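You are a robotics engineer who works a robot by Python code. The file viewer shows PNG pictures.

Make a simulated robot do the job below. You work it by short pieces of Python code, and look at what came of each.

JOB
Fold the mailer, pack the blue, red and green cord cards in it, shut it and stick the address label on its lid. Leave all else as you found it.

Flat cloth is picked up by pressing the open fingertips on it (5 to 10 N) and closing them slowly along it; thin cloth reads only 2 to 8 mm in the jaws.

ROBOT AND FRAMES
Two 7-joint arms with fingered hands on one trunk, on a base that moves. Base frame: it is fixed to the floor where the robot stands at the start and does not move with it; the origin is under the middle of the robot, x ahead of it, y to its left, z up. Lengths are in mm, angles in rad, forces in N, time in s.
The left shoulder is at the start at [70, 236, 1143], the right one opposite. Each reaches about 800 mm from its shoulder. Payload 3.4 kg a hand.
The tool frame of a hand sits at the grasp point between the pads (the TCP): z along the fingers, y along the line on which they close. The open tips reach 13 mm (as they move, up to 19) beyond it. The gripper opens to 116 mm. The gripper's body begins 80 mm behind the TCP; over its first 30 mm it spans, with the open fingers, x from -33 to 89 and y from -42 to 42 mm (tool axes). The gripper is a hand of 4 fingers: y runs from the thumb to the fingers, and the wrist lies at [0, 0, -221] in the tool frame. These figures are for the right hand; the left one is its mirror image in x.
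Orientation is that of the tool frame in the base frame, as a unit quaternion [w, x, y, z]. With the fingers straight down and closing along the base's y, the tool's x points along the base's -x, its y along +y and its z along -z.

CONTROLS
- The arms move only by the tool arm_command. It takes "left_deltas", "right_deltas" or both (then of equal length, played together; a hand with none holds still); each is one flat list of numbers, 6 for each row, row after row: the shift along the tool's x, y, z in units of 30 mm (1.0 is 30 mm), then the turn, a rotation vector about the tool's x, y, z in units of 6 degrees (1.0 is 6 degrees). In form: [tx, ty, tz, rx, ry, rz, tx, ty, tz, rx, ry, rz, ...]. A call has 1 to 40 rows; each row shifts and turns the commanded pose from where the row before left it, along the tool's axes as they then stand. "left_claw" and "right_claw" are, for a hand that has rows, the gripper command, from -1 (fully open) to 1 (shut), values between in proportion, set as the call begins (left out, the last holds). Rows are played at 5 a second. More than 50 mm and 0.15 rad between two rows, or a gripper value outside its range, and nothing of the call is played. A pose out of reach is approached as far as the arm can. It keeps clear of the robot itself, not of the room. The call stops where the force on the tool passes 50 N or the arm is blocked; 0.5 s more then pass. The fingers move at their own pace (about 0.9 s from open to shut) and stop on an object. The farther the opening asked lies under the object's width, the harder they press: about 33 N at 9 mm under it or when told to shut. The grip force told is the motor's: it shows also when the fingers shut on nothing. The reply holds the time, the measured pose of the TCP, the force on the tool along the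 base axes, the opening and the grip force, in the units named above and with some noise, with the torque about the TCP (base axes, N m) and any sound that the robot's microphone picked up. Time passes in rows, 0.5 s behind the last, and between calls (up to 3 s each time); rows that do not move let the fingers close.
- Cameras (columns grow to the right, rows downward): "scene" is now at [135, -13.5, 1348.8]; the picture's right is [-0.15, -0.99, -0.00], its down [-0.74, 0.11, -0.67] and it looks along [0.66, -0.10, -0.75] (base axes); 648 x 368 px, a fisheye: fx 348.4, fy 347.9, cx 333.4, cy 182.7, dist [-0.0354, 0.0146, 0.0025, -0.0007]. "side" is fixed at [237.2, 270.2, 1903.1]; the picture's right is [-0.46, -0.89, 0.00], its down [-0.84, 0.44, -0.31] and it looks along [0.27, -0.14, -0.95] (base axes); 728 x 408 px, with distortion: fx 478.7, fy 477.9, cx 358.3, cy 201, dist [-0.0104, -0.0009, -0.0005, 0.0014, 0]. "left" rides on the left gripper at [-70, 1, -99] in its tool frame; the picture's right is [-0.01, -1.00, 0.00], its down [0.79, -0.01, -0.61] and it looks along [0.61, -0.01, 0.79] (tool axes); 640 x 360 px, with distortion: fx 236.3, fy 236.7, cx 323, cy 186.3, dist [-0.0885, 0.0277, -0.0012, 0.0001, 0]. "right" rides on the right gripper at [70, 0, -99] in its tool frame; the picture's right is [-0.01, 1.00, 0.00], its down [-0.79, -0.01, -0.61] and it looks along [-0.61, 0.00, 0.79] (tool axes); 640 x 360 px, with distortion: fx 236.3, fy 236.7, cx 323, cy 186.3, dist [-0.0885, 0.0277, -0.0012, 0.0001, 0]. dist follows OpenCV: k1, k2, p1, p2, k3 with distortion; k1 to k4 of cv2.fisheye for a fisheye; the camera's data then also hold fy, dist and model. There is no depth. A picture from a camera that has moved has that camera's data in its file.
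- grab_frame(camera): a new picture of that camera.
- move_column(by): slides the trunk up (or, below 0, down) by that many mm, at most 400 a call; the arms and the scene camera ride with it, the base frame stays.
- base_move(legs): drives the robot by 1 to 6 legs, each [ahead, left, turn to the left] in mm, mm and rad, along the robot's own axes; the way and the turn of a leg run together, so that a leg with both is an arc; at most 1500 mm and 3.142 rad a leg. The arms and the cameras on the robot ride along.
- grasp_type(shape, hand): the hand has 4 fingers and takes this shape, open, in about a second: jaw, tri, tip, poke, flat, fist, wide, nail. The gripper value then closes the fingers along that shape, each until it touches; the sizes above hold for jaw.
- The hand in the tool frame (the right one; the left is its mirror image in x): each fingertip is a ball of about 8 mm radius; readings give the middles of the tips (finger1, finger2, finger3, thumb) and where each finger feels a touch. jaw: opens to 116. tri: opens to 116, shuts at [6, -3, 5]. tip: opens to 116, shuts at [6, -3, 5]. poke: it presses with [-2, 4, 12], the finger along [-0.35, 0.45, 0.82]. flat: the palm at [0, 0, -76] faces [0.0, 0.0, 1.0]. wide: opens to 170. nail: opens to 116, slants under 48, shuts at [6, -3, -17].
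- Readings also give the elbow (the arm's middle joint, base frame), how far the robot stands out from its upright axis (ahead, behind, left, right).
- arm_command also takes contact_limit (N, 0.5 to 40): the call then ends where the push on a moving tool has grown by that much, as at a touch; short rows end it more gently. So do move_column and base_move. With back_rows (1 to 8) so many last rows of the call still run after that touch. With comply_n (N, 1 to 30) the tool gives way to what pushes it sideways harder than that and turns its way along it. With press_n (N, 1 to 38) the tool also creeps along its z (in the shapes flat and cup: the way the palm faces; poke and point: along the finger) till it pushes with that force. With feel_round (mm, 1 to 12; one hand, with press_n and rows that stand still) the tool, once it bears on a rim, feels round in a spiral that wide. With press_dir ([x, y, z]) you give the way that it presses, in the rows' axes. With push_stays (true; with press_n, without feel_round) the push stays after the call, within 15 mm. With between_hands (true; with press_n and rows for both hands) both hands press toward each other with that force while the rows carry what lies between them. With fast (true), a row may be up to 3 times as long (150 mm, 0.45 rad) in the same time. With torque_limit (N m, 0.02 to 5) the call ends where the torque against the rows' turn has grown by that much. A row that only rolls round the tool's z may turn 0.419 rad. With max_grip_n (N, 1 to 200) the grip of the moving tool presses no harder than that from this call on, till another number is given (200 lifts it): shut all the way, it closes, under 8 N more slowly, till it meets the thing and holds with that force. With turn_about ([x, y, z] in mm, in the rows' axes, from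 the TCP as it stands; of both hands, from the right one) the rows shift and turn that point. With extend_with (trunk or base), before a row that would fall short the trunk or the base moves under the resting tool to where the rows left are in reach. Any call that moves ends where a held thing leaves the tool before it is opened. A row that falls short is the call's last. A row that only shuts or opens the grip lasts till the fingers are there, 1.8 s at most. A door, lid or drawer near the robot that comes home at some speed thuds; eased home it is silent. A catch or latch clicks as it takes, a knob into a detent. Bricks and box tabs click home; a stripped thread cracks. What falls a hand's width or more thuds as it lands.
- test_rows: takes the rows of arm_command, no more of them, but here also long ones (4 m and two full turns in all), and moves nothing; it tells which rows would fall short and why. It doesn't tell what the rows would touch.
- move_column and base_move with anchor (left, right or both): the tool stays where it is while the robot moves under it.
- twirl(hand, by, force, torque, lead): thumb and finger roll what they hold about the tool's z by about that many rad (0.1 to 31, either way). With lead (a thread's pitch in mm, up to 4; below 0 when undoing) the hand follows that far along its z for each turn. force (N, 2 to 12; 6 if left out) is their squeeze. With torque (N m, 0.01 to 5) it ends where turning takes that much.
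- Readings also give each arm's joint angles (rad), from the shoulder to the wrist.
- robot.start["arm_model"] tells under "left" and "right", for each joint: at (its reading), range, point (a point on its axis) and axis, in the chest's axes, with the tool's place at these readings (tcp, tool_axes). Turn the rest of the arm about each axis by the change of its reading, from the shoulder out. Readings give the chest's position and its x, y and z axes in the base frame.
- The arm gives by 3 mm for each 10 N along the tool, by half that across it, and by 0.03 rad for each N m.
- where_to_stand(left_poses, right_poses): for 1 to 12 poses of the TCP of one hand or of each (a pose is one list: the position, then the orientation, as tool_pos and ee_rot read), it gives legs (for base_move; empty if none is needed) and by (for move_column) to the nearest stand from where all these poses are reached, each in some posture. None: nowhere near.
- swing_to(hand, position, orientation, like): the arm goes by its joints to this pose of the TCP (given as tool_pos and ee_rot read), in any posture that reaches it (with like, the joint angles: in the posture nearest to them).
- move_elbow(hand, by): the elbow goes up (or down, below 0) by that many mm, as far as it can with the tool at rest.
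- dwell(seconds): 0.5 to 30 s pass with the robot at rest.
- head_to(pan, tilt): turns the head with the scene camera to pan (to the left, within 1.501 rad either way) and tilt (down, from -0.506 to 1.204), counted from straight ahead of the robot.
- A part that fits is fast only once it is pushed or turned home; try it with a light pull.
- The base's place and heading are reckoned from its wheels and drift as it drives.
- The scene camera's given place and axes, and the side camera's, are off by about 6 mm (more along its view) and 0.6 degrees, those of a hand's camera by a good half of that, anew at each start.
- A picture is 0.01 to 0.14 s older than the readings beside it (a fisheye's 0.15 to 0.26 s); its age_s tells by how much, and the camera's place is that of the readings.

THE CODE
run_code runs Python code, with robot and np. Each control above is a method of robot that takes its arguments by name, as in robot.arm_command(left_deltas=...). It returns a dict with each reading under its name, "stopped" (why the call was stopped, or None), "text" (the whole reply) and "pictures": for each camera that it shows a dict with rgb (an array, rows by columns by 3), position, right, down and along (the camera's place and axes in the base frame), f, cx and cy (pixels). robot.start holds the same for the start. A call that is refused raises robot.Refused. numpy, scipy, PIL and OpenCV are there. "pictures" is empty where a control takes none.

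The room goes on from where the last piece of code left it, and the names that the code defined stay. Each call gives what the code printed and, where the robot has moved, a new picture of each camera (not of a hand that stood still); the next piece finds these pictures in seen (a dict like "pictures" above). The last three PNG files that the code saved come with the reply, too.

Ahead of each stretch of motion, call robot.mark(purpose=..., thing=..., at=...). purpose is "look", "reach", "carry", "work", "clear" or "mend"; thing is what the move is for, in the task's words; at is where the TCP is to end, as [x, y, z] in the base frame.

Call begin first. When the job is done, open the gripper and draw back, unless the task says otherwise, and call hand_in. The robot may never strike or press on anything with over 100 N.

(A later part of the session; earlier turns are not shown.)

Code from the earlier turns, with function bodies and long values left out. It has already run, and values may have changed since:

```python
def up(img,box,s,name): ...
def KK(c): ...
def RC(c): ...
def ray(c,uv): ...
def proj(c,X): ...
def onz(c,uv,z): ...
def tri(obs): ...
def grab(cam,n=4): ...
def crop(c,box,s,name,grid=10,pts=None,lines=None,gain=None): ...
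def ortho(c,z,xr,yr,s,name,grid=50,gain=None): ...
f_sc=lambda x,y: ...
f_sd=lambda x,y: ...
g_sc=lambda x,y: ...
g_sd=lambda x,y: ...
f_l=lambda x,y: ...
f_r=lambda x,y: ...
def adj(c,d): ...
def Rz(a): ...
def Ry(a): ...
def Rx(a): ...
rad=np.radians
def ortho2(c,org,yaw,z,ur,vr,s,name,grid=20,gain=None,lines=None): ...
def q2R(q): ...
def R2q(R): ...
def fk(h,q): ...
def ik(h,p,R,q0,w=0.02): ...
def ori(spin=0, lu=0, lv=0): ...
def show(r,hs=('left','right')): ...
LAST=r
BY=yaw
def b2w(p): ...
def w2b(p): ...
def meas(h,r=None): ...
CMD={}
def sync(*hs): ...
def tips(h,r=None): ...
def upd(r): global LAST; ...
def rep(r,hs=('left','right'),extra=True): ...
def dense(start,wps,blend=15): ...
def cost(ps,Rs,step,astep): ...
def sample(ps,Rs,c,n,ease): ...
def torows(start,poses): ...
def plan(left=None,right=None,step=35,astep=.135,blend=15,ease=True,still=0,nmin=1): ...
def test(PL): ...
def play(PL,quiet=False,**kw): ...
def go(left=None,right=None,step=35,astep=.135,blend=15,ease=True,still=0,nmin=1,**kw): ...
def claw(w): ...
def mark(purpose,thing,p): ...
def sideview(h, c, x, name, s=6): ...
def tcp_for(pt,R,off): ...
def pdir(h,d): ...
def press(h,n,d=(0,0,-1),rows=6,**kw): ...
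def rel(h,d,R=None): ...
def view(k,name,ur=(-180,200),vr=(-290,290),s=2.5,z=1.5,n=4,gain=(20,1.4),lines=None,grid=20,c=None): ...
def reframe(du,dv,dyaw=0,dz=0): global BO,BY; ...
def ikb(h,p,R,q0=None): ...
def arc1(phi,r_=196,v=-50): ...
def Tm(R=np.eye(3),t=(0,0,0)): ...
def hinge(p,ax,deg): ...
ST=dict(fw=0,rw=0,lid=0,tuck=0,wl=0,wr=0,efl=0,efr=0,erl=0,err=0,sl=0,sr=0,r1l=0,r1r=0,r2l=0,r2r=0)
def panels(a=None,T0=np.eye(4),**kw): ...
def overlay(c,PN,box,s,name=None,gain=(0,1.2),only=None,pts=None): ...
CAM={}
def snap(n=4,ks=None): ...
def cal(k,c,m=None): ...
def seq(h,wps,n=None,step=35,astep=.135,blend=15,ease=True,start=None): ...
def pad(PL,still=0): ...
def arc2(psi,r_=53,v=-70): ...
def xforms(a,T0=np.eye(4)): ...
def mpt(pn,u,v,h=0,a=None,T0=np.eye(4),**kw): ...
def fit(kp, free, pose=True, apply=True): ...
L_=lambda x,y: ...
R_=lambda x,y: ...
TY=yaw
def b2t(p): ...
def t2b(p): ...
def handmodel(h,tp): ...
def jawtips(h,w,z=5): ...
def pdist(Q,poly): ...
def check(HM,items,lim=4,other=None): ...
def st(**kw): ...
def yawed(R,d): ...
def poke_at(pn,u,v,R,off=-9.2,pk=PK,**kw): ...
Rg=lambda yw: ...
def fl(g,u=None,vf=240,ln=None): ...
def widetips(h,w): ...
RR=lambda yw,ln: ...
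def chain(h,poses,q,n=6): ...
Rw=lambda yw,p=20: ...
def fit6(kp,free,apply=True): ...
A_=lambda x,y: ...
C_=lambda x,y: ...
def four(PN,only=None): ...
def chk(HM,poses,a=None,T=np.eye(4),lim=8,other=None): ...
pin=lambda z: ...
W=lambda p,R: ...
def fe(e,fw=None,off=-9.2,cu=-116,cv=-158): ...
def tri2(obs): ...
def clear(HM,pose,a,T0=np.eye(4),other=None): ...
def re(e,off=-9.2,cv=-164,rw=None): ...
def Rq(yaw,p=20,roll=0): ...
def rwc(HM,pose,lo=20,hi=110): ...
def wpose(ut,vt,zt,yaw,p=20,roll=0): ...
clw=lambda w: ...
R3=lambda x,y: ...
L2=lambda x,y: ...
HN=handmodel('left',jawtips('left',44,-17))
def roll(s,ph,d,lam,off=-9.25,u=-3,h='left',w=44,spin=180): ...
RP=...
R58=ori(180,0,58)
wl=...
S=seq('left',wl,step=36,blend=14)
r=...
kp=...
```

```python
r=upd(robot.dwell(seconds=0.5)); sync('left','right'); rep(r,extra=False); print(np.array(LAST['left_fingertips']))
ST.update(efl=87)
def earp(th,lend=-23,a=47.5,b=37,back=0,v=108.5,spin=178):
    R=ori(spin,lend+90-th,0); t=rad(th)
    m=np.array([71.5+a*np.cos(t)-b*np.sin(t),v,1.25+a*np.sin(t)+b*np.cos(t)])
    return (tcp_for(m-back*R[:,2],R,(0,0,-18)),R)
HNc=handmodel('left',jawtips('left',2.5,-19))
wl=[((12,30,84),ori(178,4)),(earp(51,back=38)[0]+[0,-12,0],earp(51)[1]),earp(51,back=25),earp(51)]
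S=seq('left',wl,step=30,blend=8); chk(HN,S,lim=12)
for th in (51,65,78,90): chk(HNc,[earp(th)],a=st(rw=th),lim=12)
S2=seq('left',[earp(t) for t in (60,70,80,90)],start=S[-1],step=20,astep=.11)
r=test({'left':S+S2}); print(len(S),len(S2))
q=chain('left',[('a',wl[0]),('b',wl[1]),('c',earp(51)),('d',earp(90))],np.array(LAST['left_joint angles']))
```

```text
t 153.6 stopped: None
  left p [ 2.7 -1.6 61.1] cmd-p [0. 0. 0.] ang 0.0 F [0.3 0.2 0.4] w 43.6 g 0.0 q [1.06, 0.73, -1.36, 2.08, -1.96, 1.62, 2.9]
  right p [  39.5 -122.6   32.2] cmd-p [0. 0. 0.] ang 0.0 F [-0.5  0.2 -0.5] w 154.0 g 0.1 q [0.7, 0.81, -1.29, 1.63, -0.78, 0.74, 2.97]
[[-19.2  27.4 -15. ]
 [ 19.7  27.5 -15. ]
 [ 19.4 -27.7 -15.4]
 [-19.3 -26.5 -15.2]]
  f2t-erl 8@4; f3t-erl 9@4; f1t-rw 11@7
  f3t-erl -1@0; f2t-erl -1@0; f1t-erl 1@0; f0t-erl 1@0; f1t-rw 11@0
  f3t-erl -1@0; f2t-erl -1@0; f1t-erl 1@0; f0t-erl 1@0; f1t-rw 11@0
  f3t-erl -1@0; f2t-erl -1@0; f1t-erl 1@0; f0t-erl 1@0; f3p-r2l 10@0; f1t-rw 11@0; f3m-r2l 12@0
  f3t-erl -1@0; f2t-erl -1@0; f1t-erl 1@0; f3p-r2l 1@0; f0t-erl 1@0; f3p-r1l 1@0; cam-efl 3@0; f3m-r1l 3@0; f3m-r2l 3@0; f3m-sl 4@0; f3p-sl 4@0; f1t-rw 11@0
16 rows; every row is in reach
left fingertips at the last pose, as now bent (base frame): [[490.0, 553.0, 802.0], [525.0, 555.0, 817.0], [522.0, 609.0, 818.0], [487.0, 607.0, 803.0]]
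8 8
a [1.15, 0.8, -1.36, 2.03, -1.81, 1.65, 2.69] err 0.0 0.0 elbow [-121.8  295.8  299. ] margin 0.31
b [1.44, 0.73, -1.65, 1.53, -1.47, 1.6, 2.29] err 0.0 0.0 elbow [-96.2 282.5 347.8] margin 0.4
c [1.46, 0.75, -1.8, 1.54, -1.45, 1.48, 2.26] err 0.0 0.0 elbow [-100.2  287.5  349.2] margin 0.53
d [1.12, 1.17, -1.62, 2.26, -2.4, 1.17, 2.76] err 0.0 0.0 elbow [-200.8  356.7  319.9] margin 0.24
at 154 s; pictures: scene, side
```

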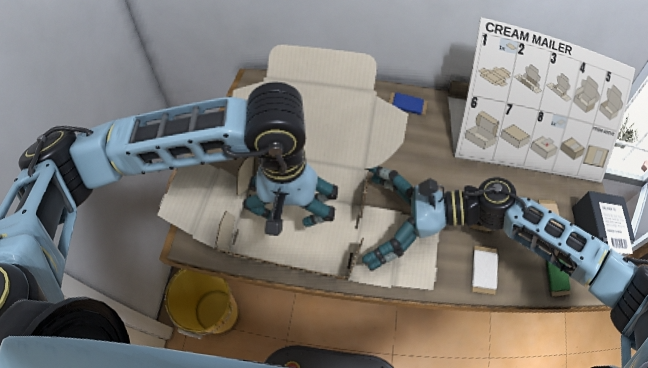

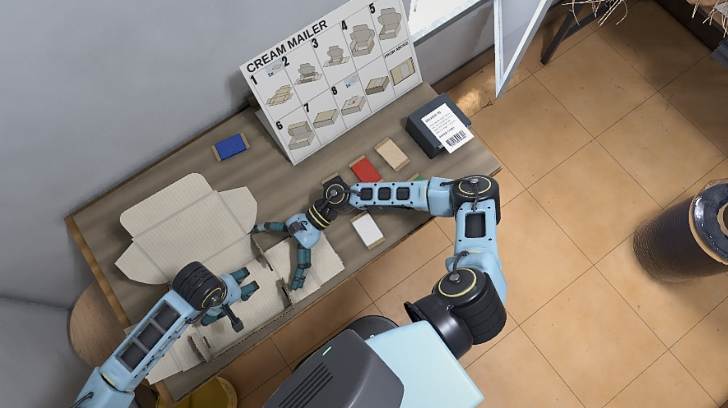

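```python
def earp(th,lend=-19,a=47,b=37,back=0,v=108.5,spin=178,dz=0):
    R=ori(spin,lend+90-th,0); t=rad(th)
    m=np.array([71.5+a*np.cos(t)-b*np.sin(t),v,1.25+a*np.sin(t)+b*np.cos(t)+dz])
    return (tcp_for(m-back*R[:,2],R,(0,0,-18)),R)
HN=handmodel('left',[(-19,27.3,-15),(19,27.3,-15),(19,-27.3,-15),(-19,-27.3,-15)])
wl=[((14,30,86),ori(178,5)),(earp(51,back=38)[0]+[0,-12,0],earp(51)[1]),earp(51,back=25),earp(51,back=2)]
Sl=seq('left',wl,step=30,blend=8); chk(HN,Sl,lim=10)
Sr=seq('right',[rel('right',(-8,-45,10)),((5,-190,70),yawed(ori(-75,0,-60),3))],n=len(Sl),blend=10)
chk(handmodel('right',LAST['right_fingertips']),Sr,lim=10)
PL={'left':Sl,'right':Sr}; r=test(PL)
if 'every row' in r['text']:
    mark('mend','mailer: take its rear left ear, as the walls sprang back',Sl[-1][0])
    r=play(PL)
    snap(2,['left']); overlay(CAM['left'],panels(),(0,0,640,360),2,'a.png')
    print(tips('left'))
```

```text
f2t-erl 5@4; pod-wl 7@7; f3t-erl 8@4; pod-lid 8@7
  f0t-wr -4@0; f0m-wr 2@0; f2t-sr 4@0; f2t-table 6@0; f0t-rw 7@0; f0t-err 8@0; f2m-sr 8@0
8 rows; every row is in reach
left fingertips at the last pose, as now bent (base frame): [[526.0, 556.0, 831.0], [562.0, 558.0, 818.0], [559.0, 612.0, 817.0], [523.0, 610.0, 830.0]]
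right fingertips at the last pose, as now bent (base frame): [[578.0, 306.0, 874.0], [588.0, 290.0, 841.0], [429.0, 245.0, 802.0], [417.0, 261.0, 834.0]]
t 156.5 stopped: None
  left p [ 67.5 108.5  44.8] cmd-p [-0.7  0.   1.2] ang 0.3 F [ 0.2 -0.6  0.2] w 43.5 g 0.1 q [1.12, 0.71, -1.32, 1.48, -1.68, 1.76, 2.24]
  right p [   3.1 -191.    69.1] cmd-p [1.9 1.  0.9] ang 0.3 F [-0.8 -0.8 -0.3] w 153.4 g 0.1 q [0.87, 1.17, -1.44, 2.02, -0.91, 0.62, 3.02]
   | right_touch: [[25.7, 75.4, -20.2], -, -, -]
   | left joints allow a turn about the tool's z of: [5.236, -0.698]
   | right joints allow a turn about the tool's z of: [0.0, -6.109]
[[ 53.6  81.7  65.7]
 [ 90.2  80.3  52.5]
 [ 91.8 135.5  52.5]
 [ 55.3 135.6  65.4]]
at 157 s; pictures: scene, right, left, side, a.png
```

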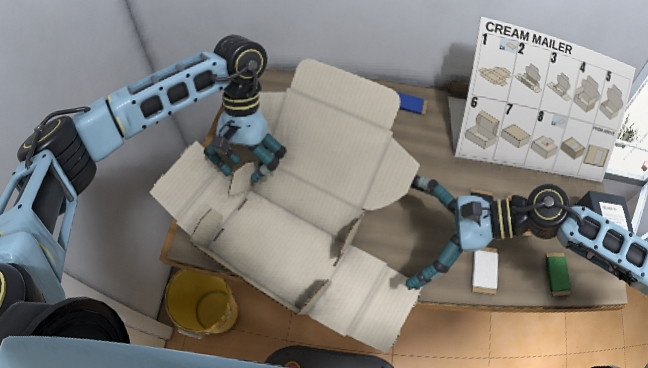

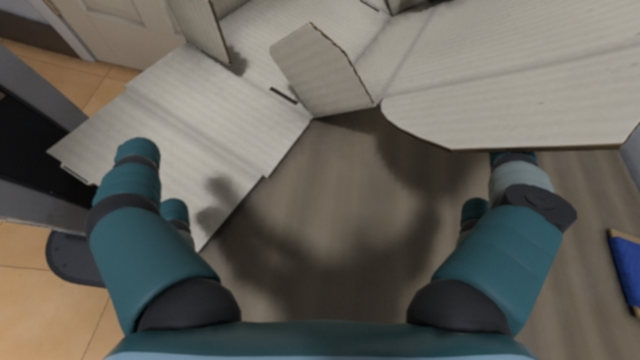

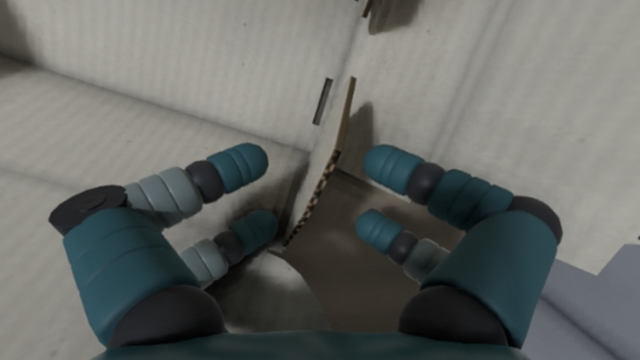

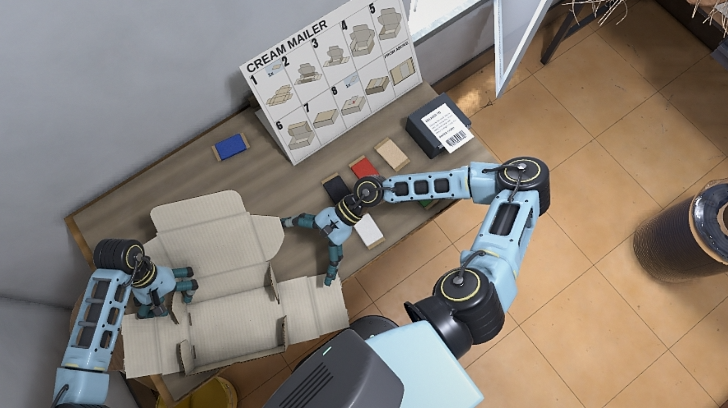

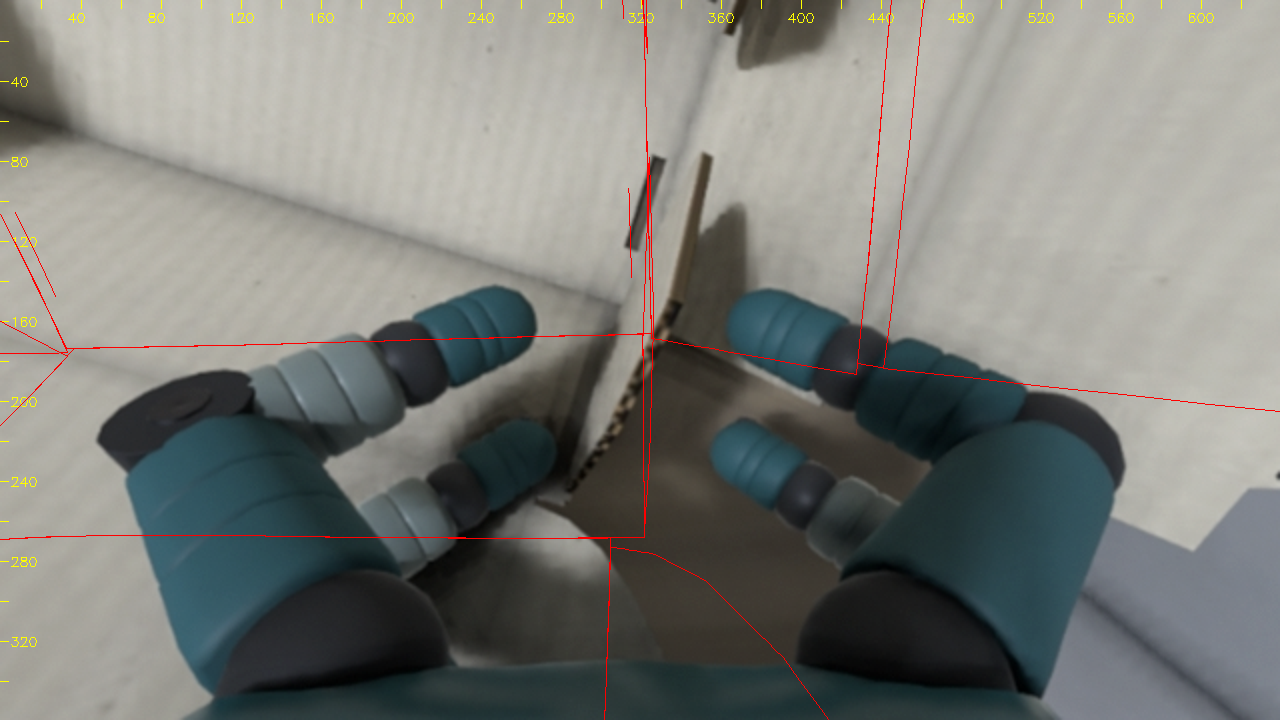

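```python
snap(2)
reframe(-48,12,-19.5)
four(panels())
```

```text
at 157 s; pictures: a.png, b.png, c.png
```

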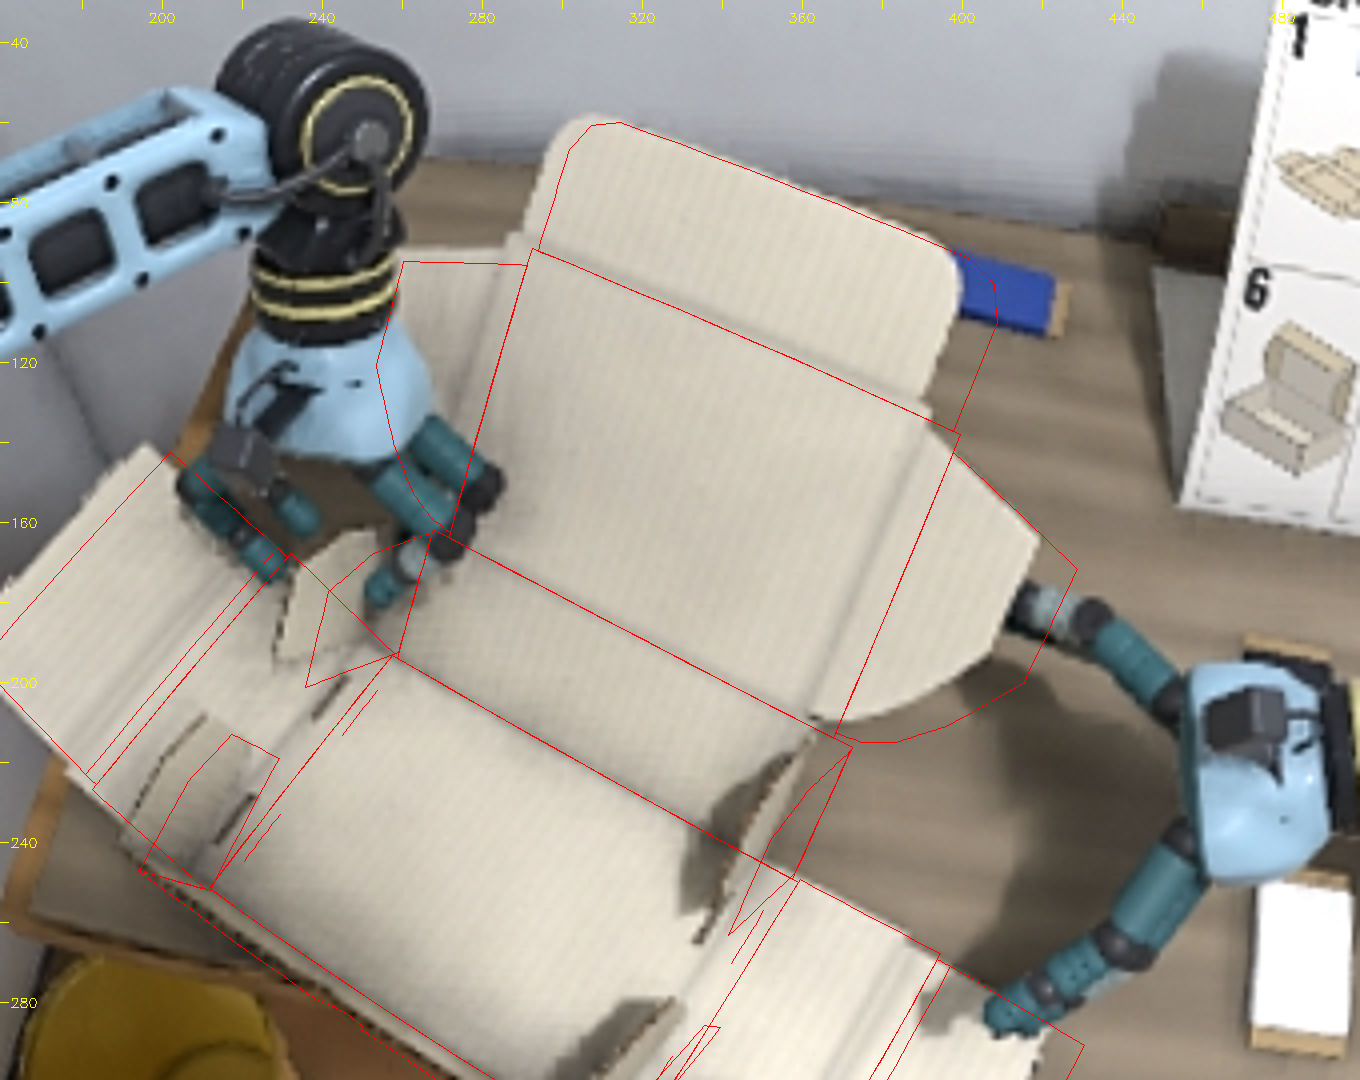

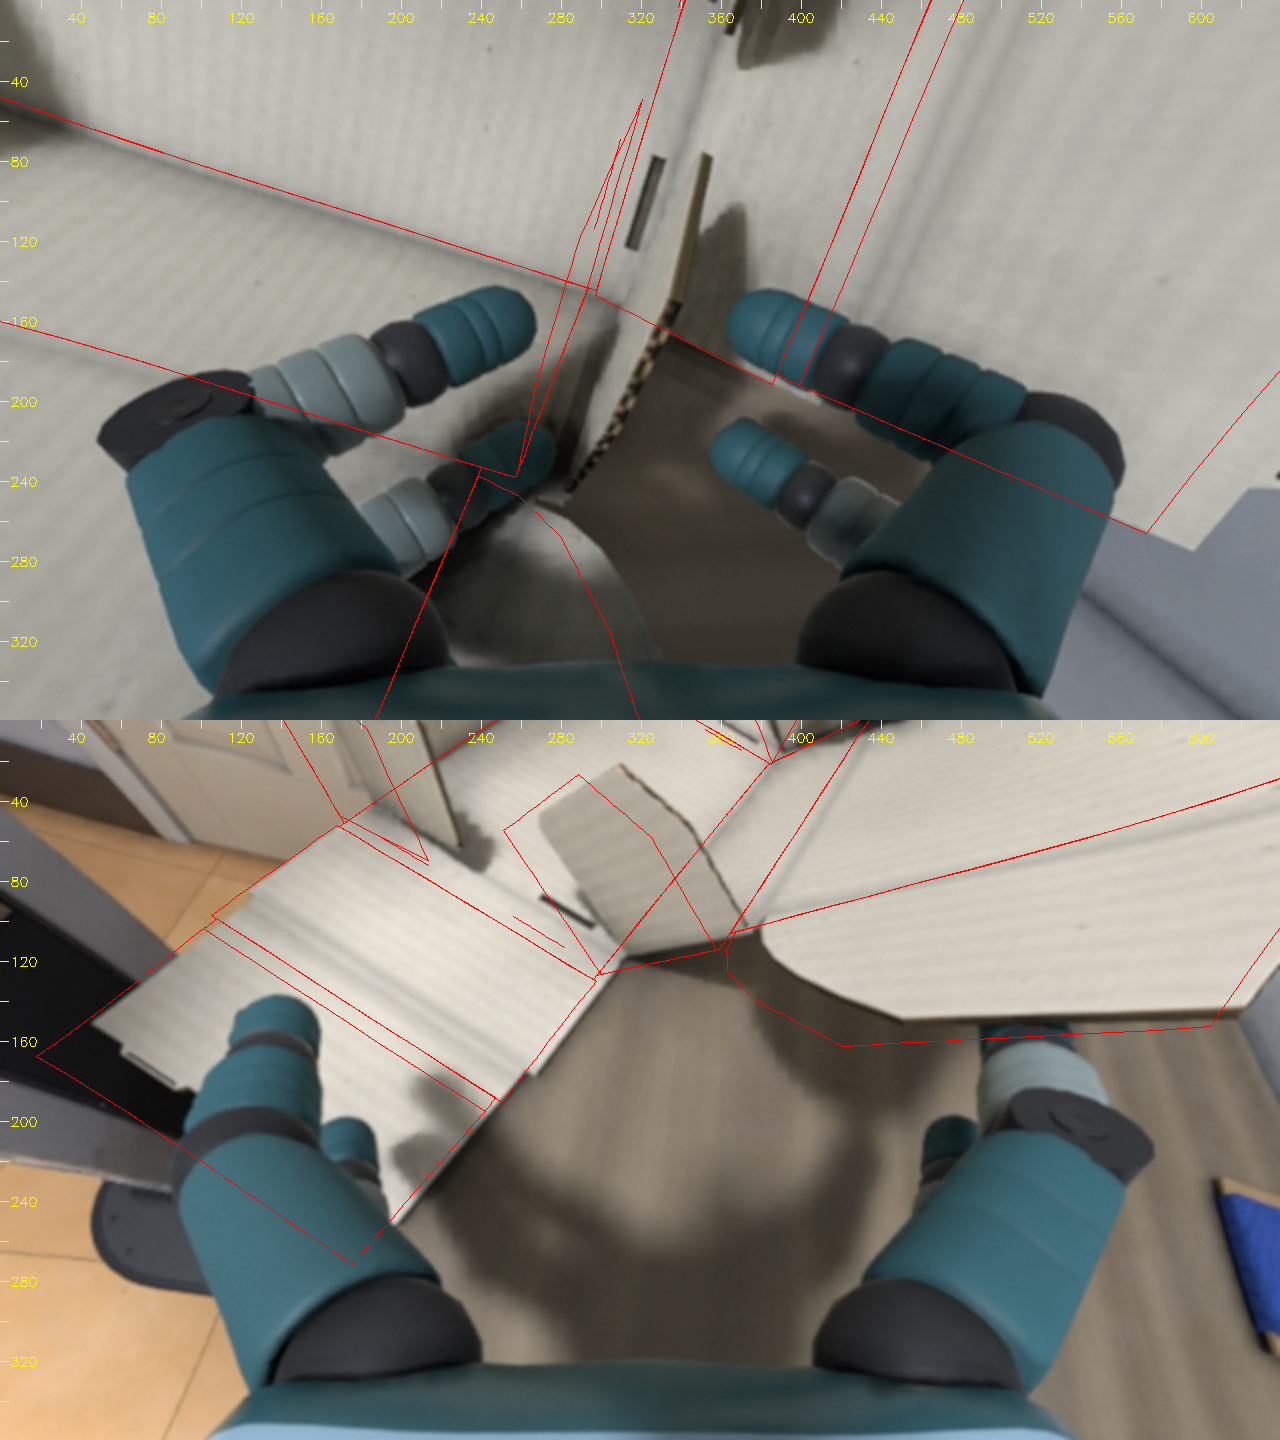

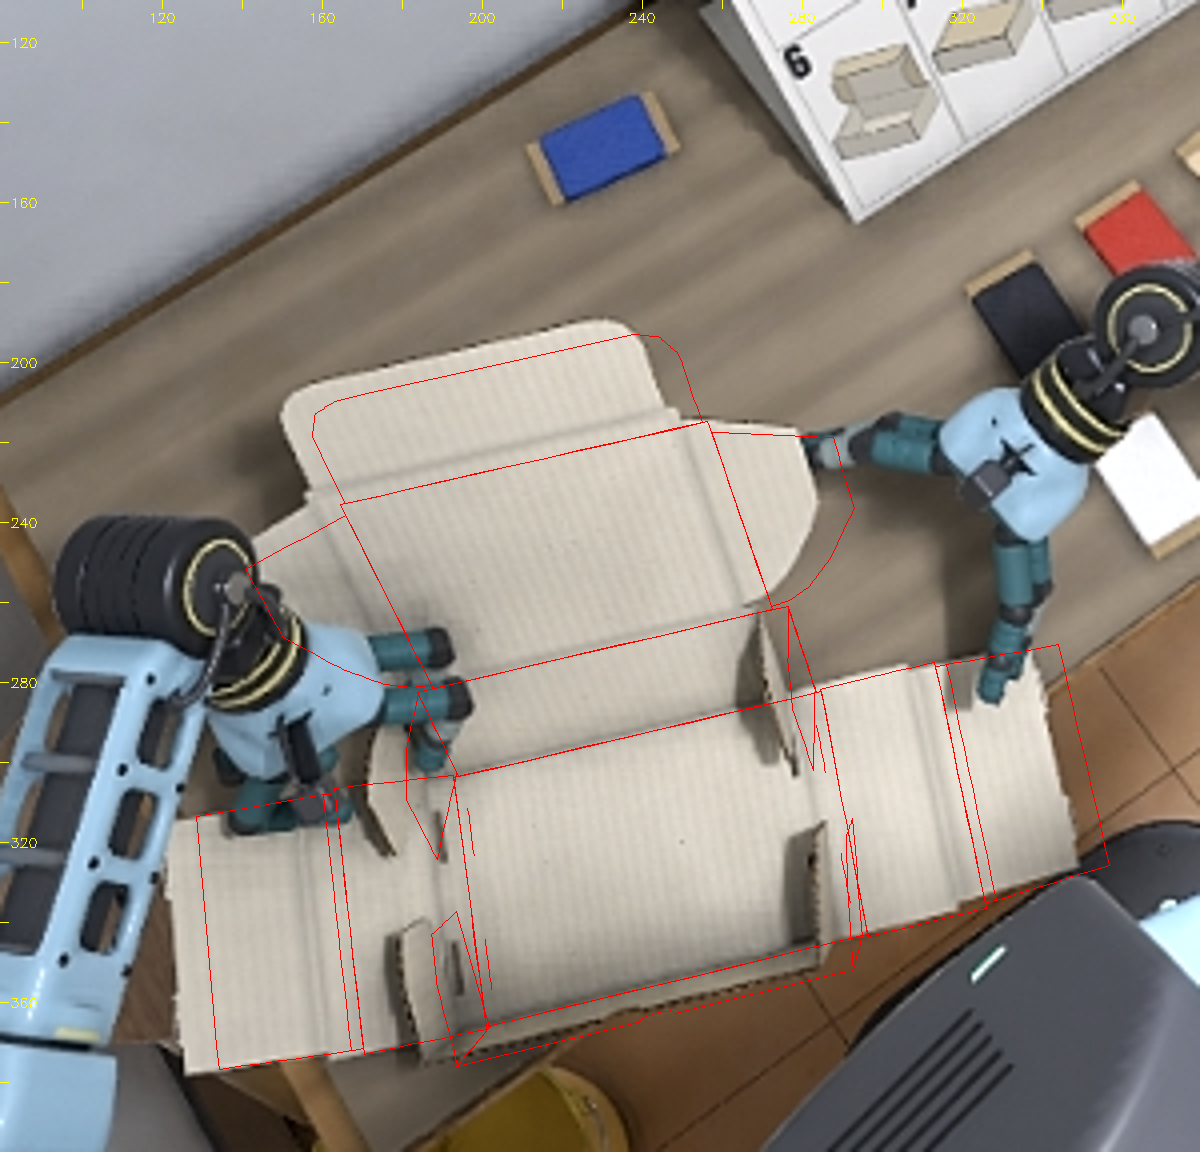

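```python
kp=[A_(1040,539)+('wr',252,-160),A_(146,444)+('r2l',66,254.5),A_(277,660)+('erl',75,175.5),A_(698,943)+('err',75,-175.5),
C_(1078,866)+('r2r',-66,-254.5),C_(1031,651)+('r2r',66,-254.5),C_(187,1074)+('r2l',-66,254.5),C_(168,822)+('r2l',66,254.5),C_(797,429)+('wr',252,-160),C_(820,972)+('fw',-140.5,-107.5),C_(424,1064)+('fw',-140.5,107.5),C_(392,856)+('erl',75,175.5),C_(796,775)+('err',75,-175.5),C_(825,822)+('efr',-75,-175.5),C_(424,917)+('efl',-75,175.5),
R_(90,1023)+('r2r',-66,-254.5),R_(396,1226)+('r2r',66,-254.5),R_(627,957)+('base',71.5,-110.5),R_(539,817)+('err',75,-175.5),R_(620,766)+('err',123,-175.5),R_(462,848)+('efr',-75,-175.5),R_(903,1020)+('wr',201,-160),R_(1241,1013)+('wr',252,-160),
L_(707,155)+('erl',75,175.5),L_(676,303)+('erl',123,175.5),L_(569,493)+('erl',139,107.5),L_(1194,551)+('r2l',66,254.5)]
x=fit(kp,['fw','rw','lid','sl','efr','err','efl','erl','wr'])
print(b2t((0,0,0)),np.degrees(BY-TY),CMD['left'][0],CMD['right'][0],tips('left'),tips('right'))
SB=(140,30,500,360); DB=(100,150,400,408)
four(panels())
```

```text
pose [ 3.5 16.3  0.2] {'fw': 74.4, 'rw': 49.5, 'lid': -0.7, 'sl': 37.4, 'efr': 81.2, 'err': 90.8, 'efl': 84.5, 'erl': 85.7, 'wr': 2.9} res [1.1 1.1 0.8 7.  0.5 1.3 0.9 1.3 0.7 1.  0.2 2.  2.2 0.9 0.7 3.  0.6 3.  1.4 1.  0.4 3.6 5.2 2.  0.5 2.4 0. ]
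[-98.2  57.8   0. ] -22.379840471071006 [ 72.9 112.8  46. ] [ 113.4 -189.4   70. ] [[ 69.3  83.1  65.7]
 [104.3  93.9  52.5]
 [ 87.5 146.5  52.5]
 [ 53.  134.5  65.4]] [[ 178.5 -149.7  108.5]
 [ 193.7 -161.9   75.8]
 [  49.8 -244.5   37.5]
 [  33.8 -231.    69.2]]
at 157 s; pictures: a.png, b.png, c.png
```

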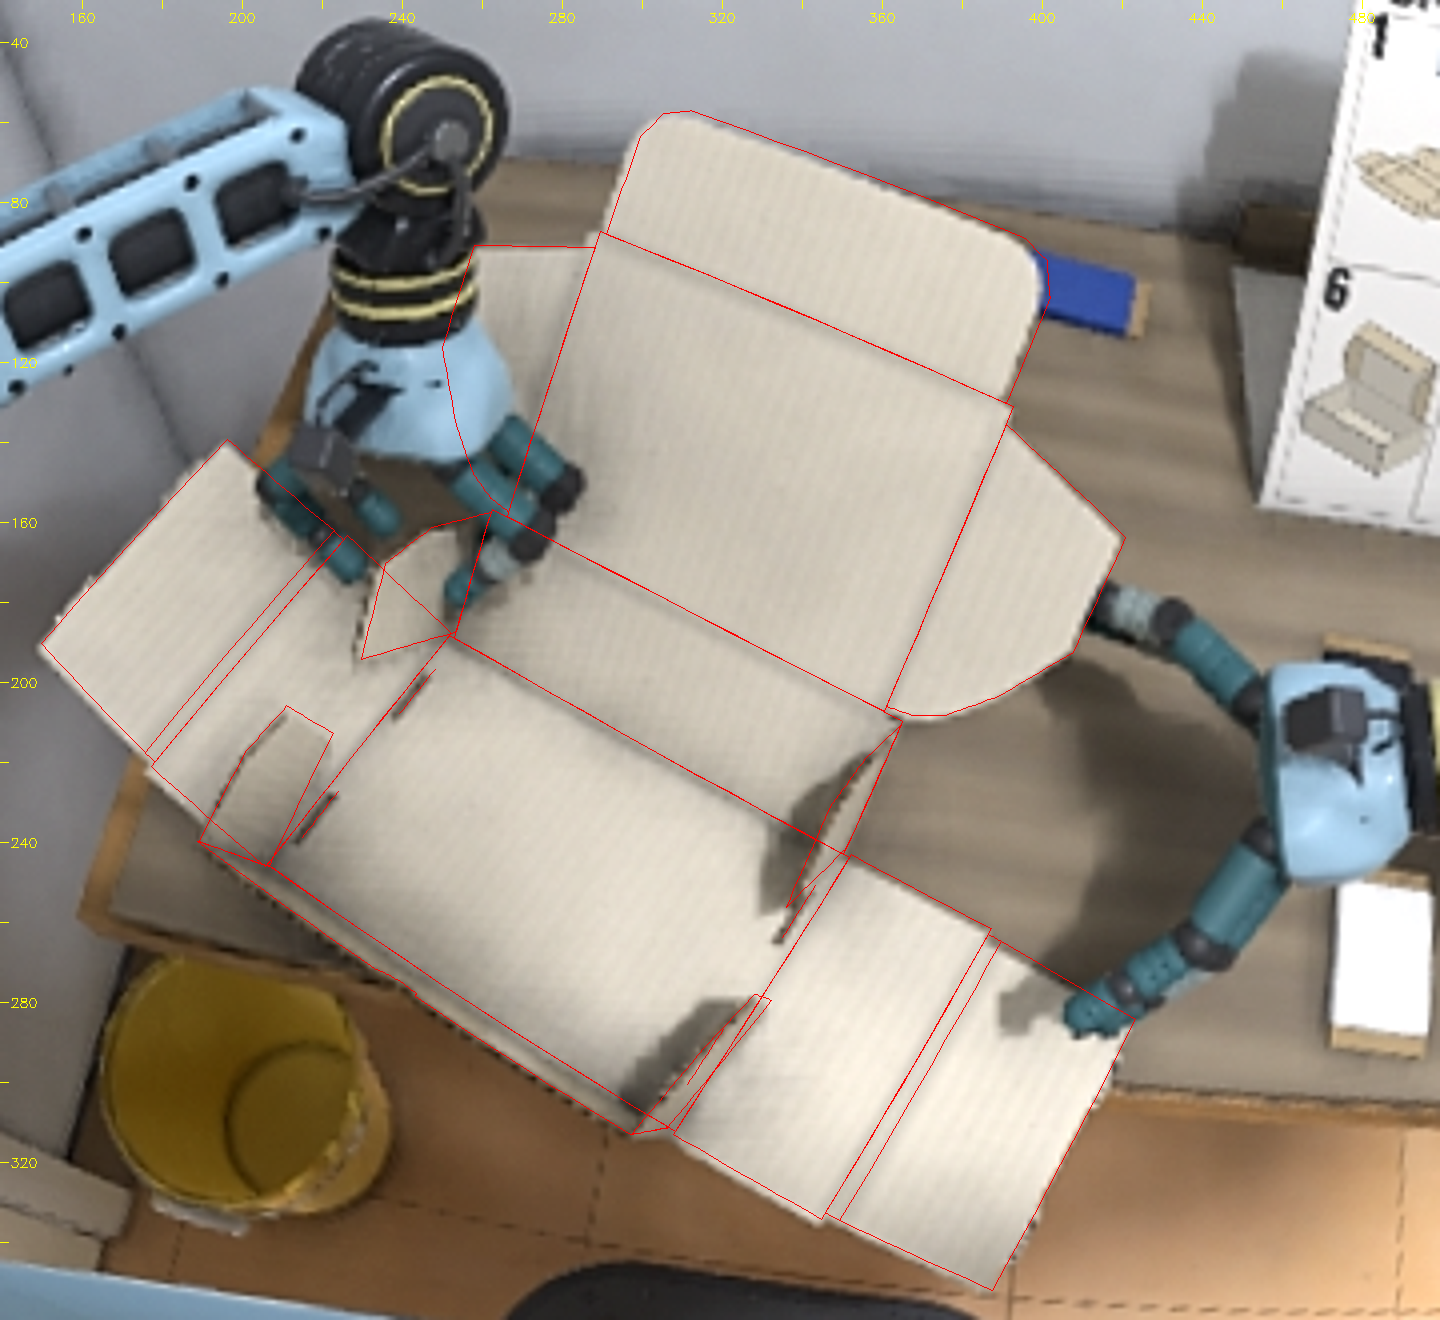

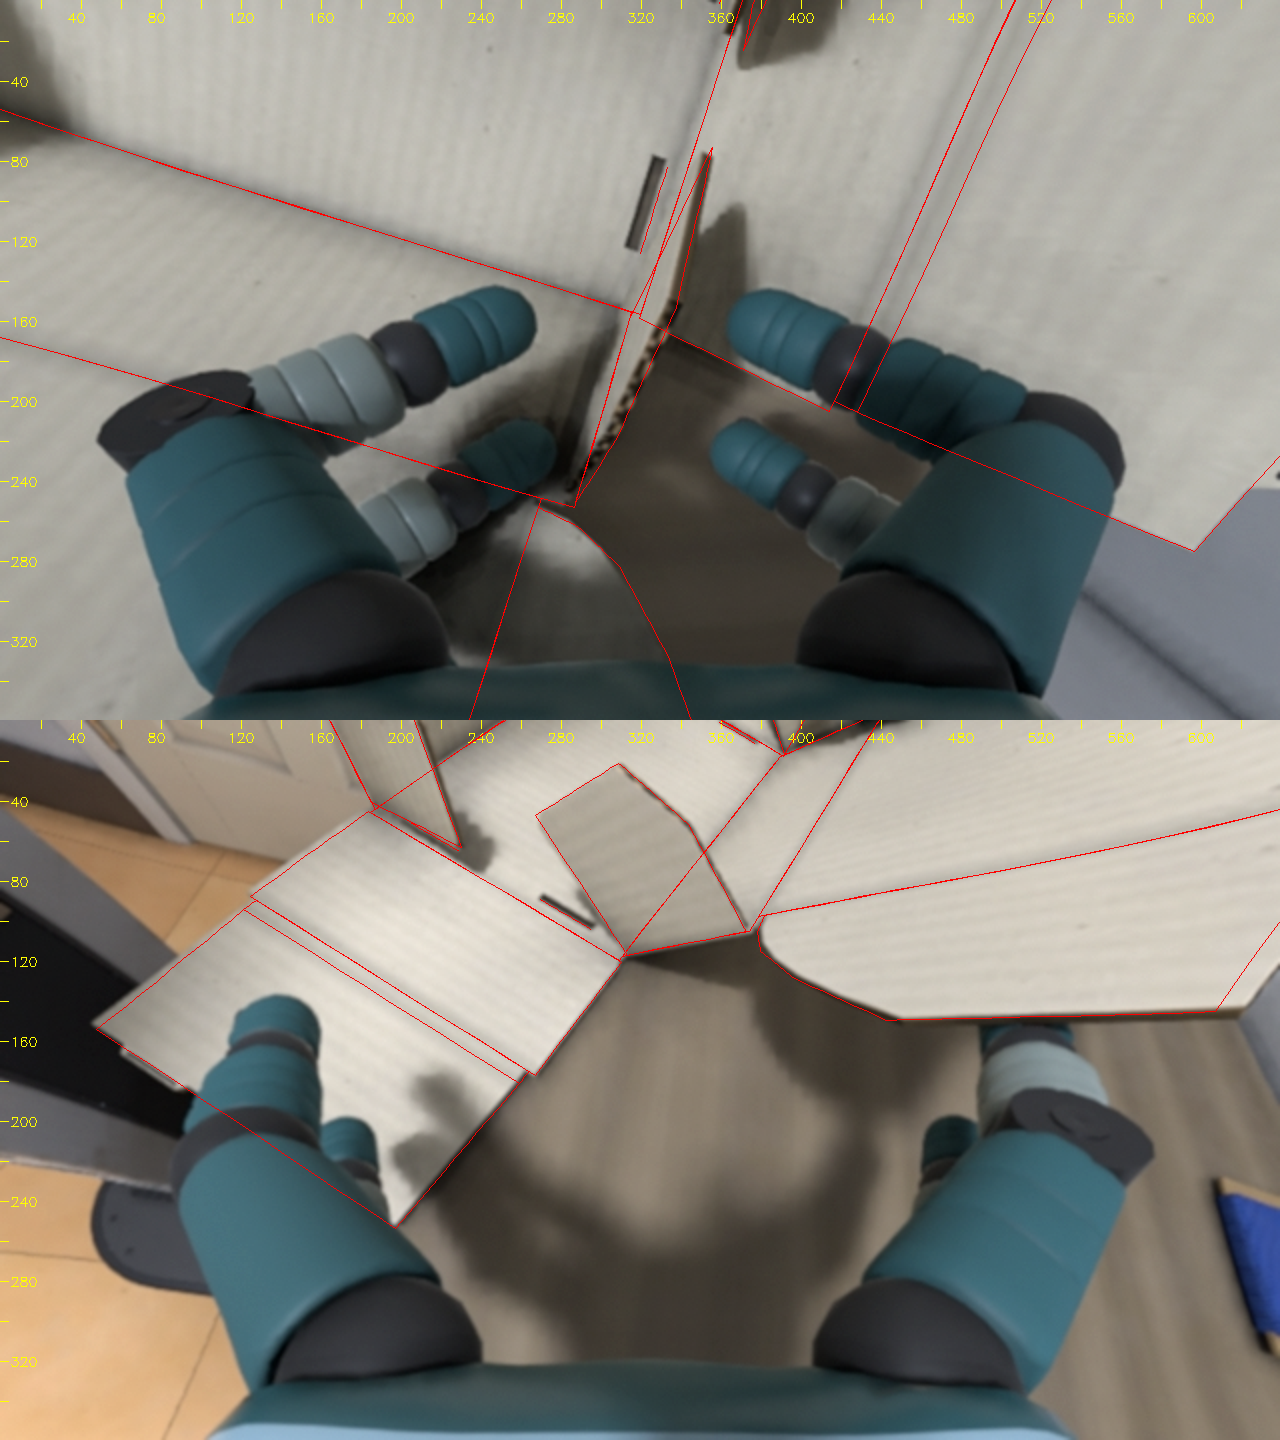

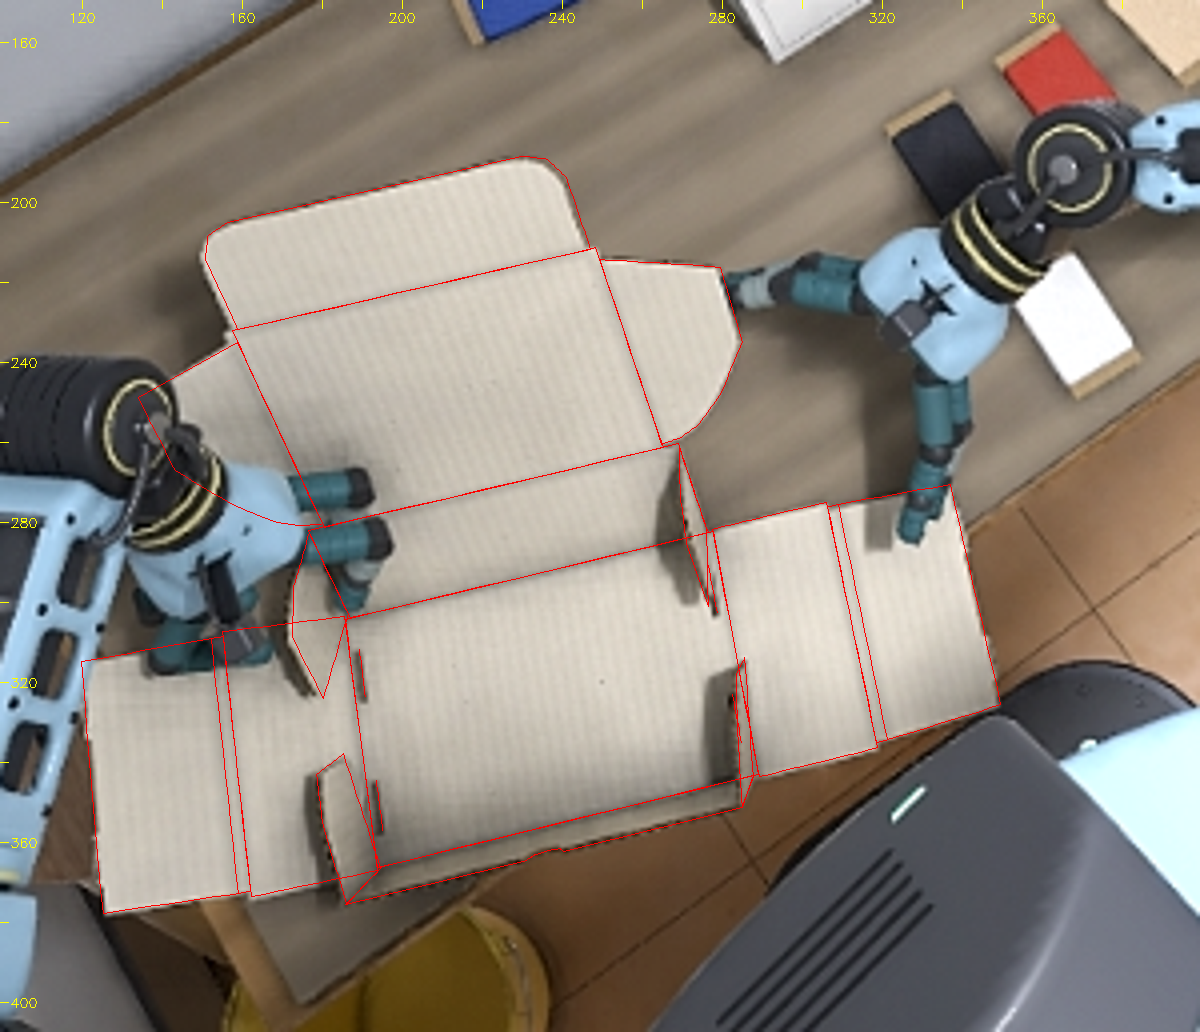

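```python
ST.update(rw=50)
tgt=earp(50,spin=180,v=109.5,back=-1)
S=seq('left',[tgt],n=4,ease=False); chk(HN,S,lim=8)
S2=seq('left',[earp(t,spin=180,v=109,dz=-5) for t in (60,70,80,90)],start=S[-1],step=20,astep=.11)
r=test({'left':S+S2})
if 'every row' in r['text']:
    mark('reach','mailer: rear left ear',tgt[0])
    r=play({'left':S})
    S=seq('left',[(tgt[0]+3*tgt[1][:,2],tgt[1])],n=2,ease=False)
    r=play({'left':S+S[-1:]},left_claw=1,max_grip_n=20)
    print(tips('left'),np.array(LAST['left_fingertips']))
    snap(2); four(panels())
```

```text
f1t-rw 3@0; f1t-lid 3@0; f1m-lid 3@0; f1m-rw 3@0; f1p-lid 5@0
12 rows; every row is in reach
left fingertips at the last pose, as now bent (base frame): [[476.0, 568.0, 798.0], [511.0, 559.0, 810.0], [524.0, 611.0, 810.0], [489.0, 620.0, 798.0]]
t 157.7 stopped: None
  left p [ 66.1 108.   43.5] cmd-p [ 0.5  1.5 -0.2] ang 0.3 F [-0.9  0.2  0.2] w 43.5 g 0.1 q [1.15, 0.68, -1.38, 1.51, -1.74, 1.8, 2.02]
   | left joints allow a turn about the tool's z of: [4.887, -1.047]
t 158.9 stopped: None
  left p [ 66.5 109.6  40.2] cmd-p [-1.1 -0.1  0.3] ang 0.4 F [ 0.  -0.1 -0.7] w 16.8 g 0.0 q [1.14, 0.68, -1.38, 1.52, -1.75, 1.8, 2.01]
   | left joints allow a turn about the tool's z of: [4.887, -1.047]
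[[ 54.4  91.4  62.2]
 [ 90.6  92.   49.2]
 [ 90.3 127.9  49.3]
 [ 54.3 125.6  63.4]] [[-19.2  18.1 -16.3]
 [ 19.3  17.6 -16.9]
 [ 19.1 -18.3 -16.9]
 [-19.6 -16.1 -17.4]]
at 160 s; pictures: scene, left, side, a.png, b.png, c.png
```

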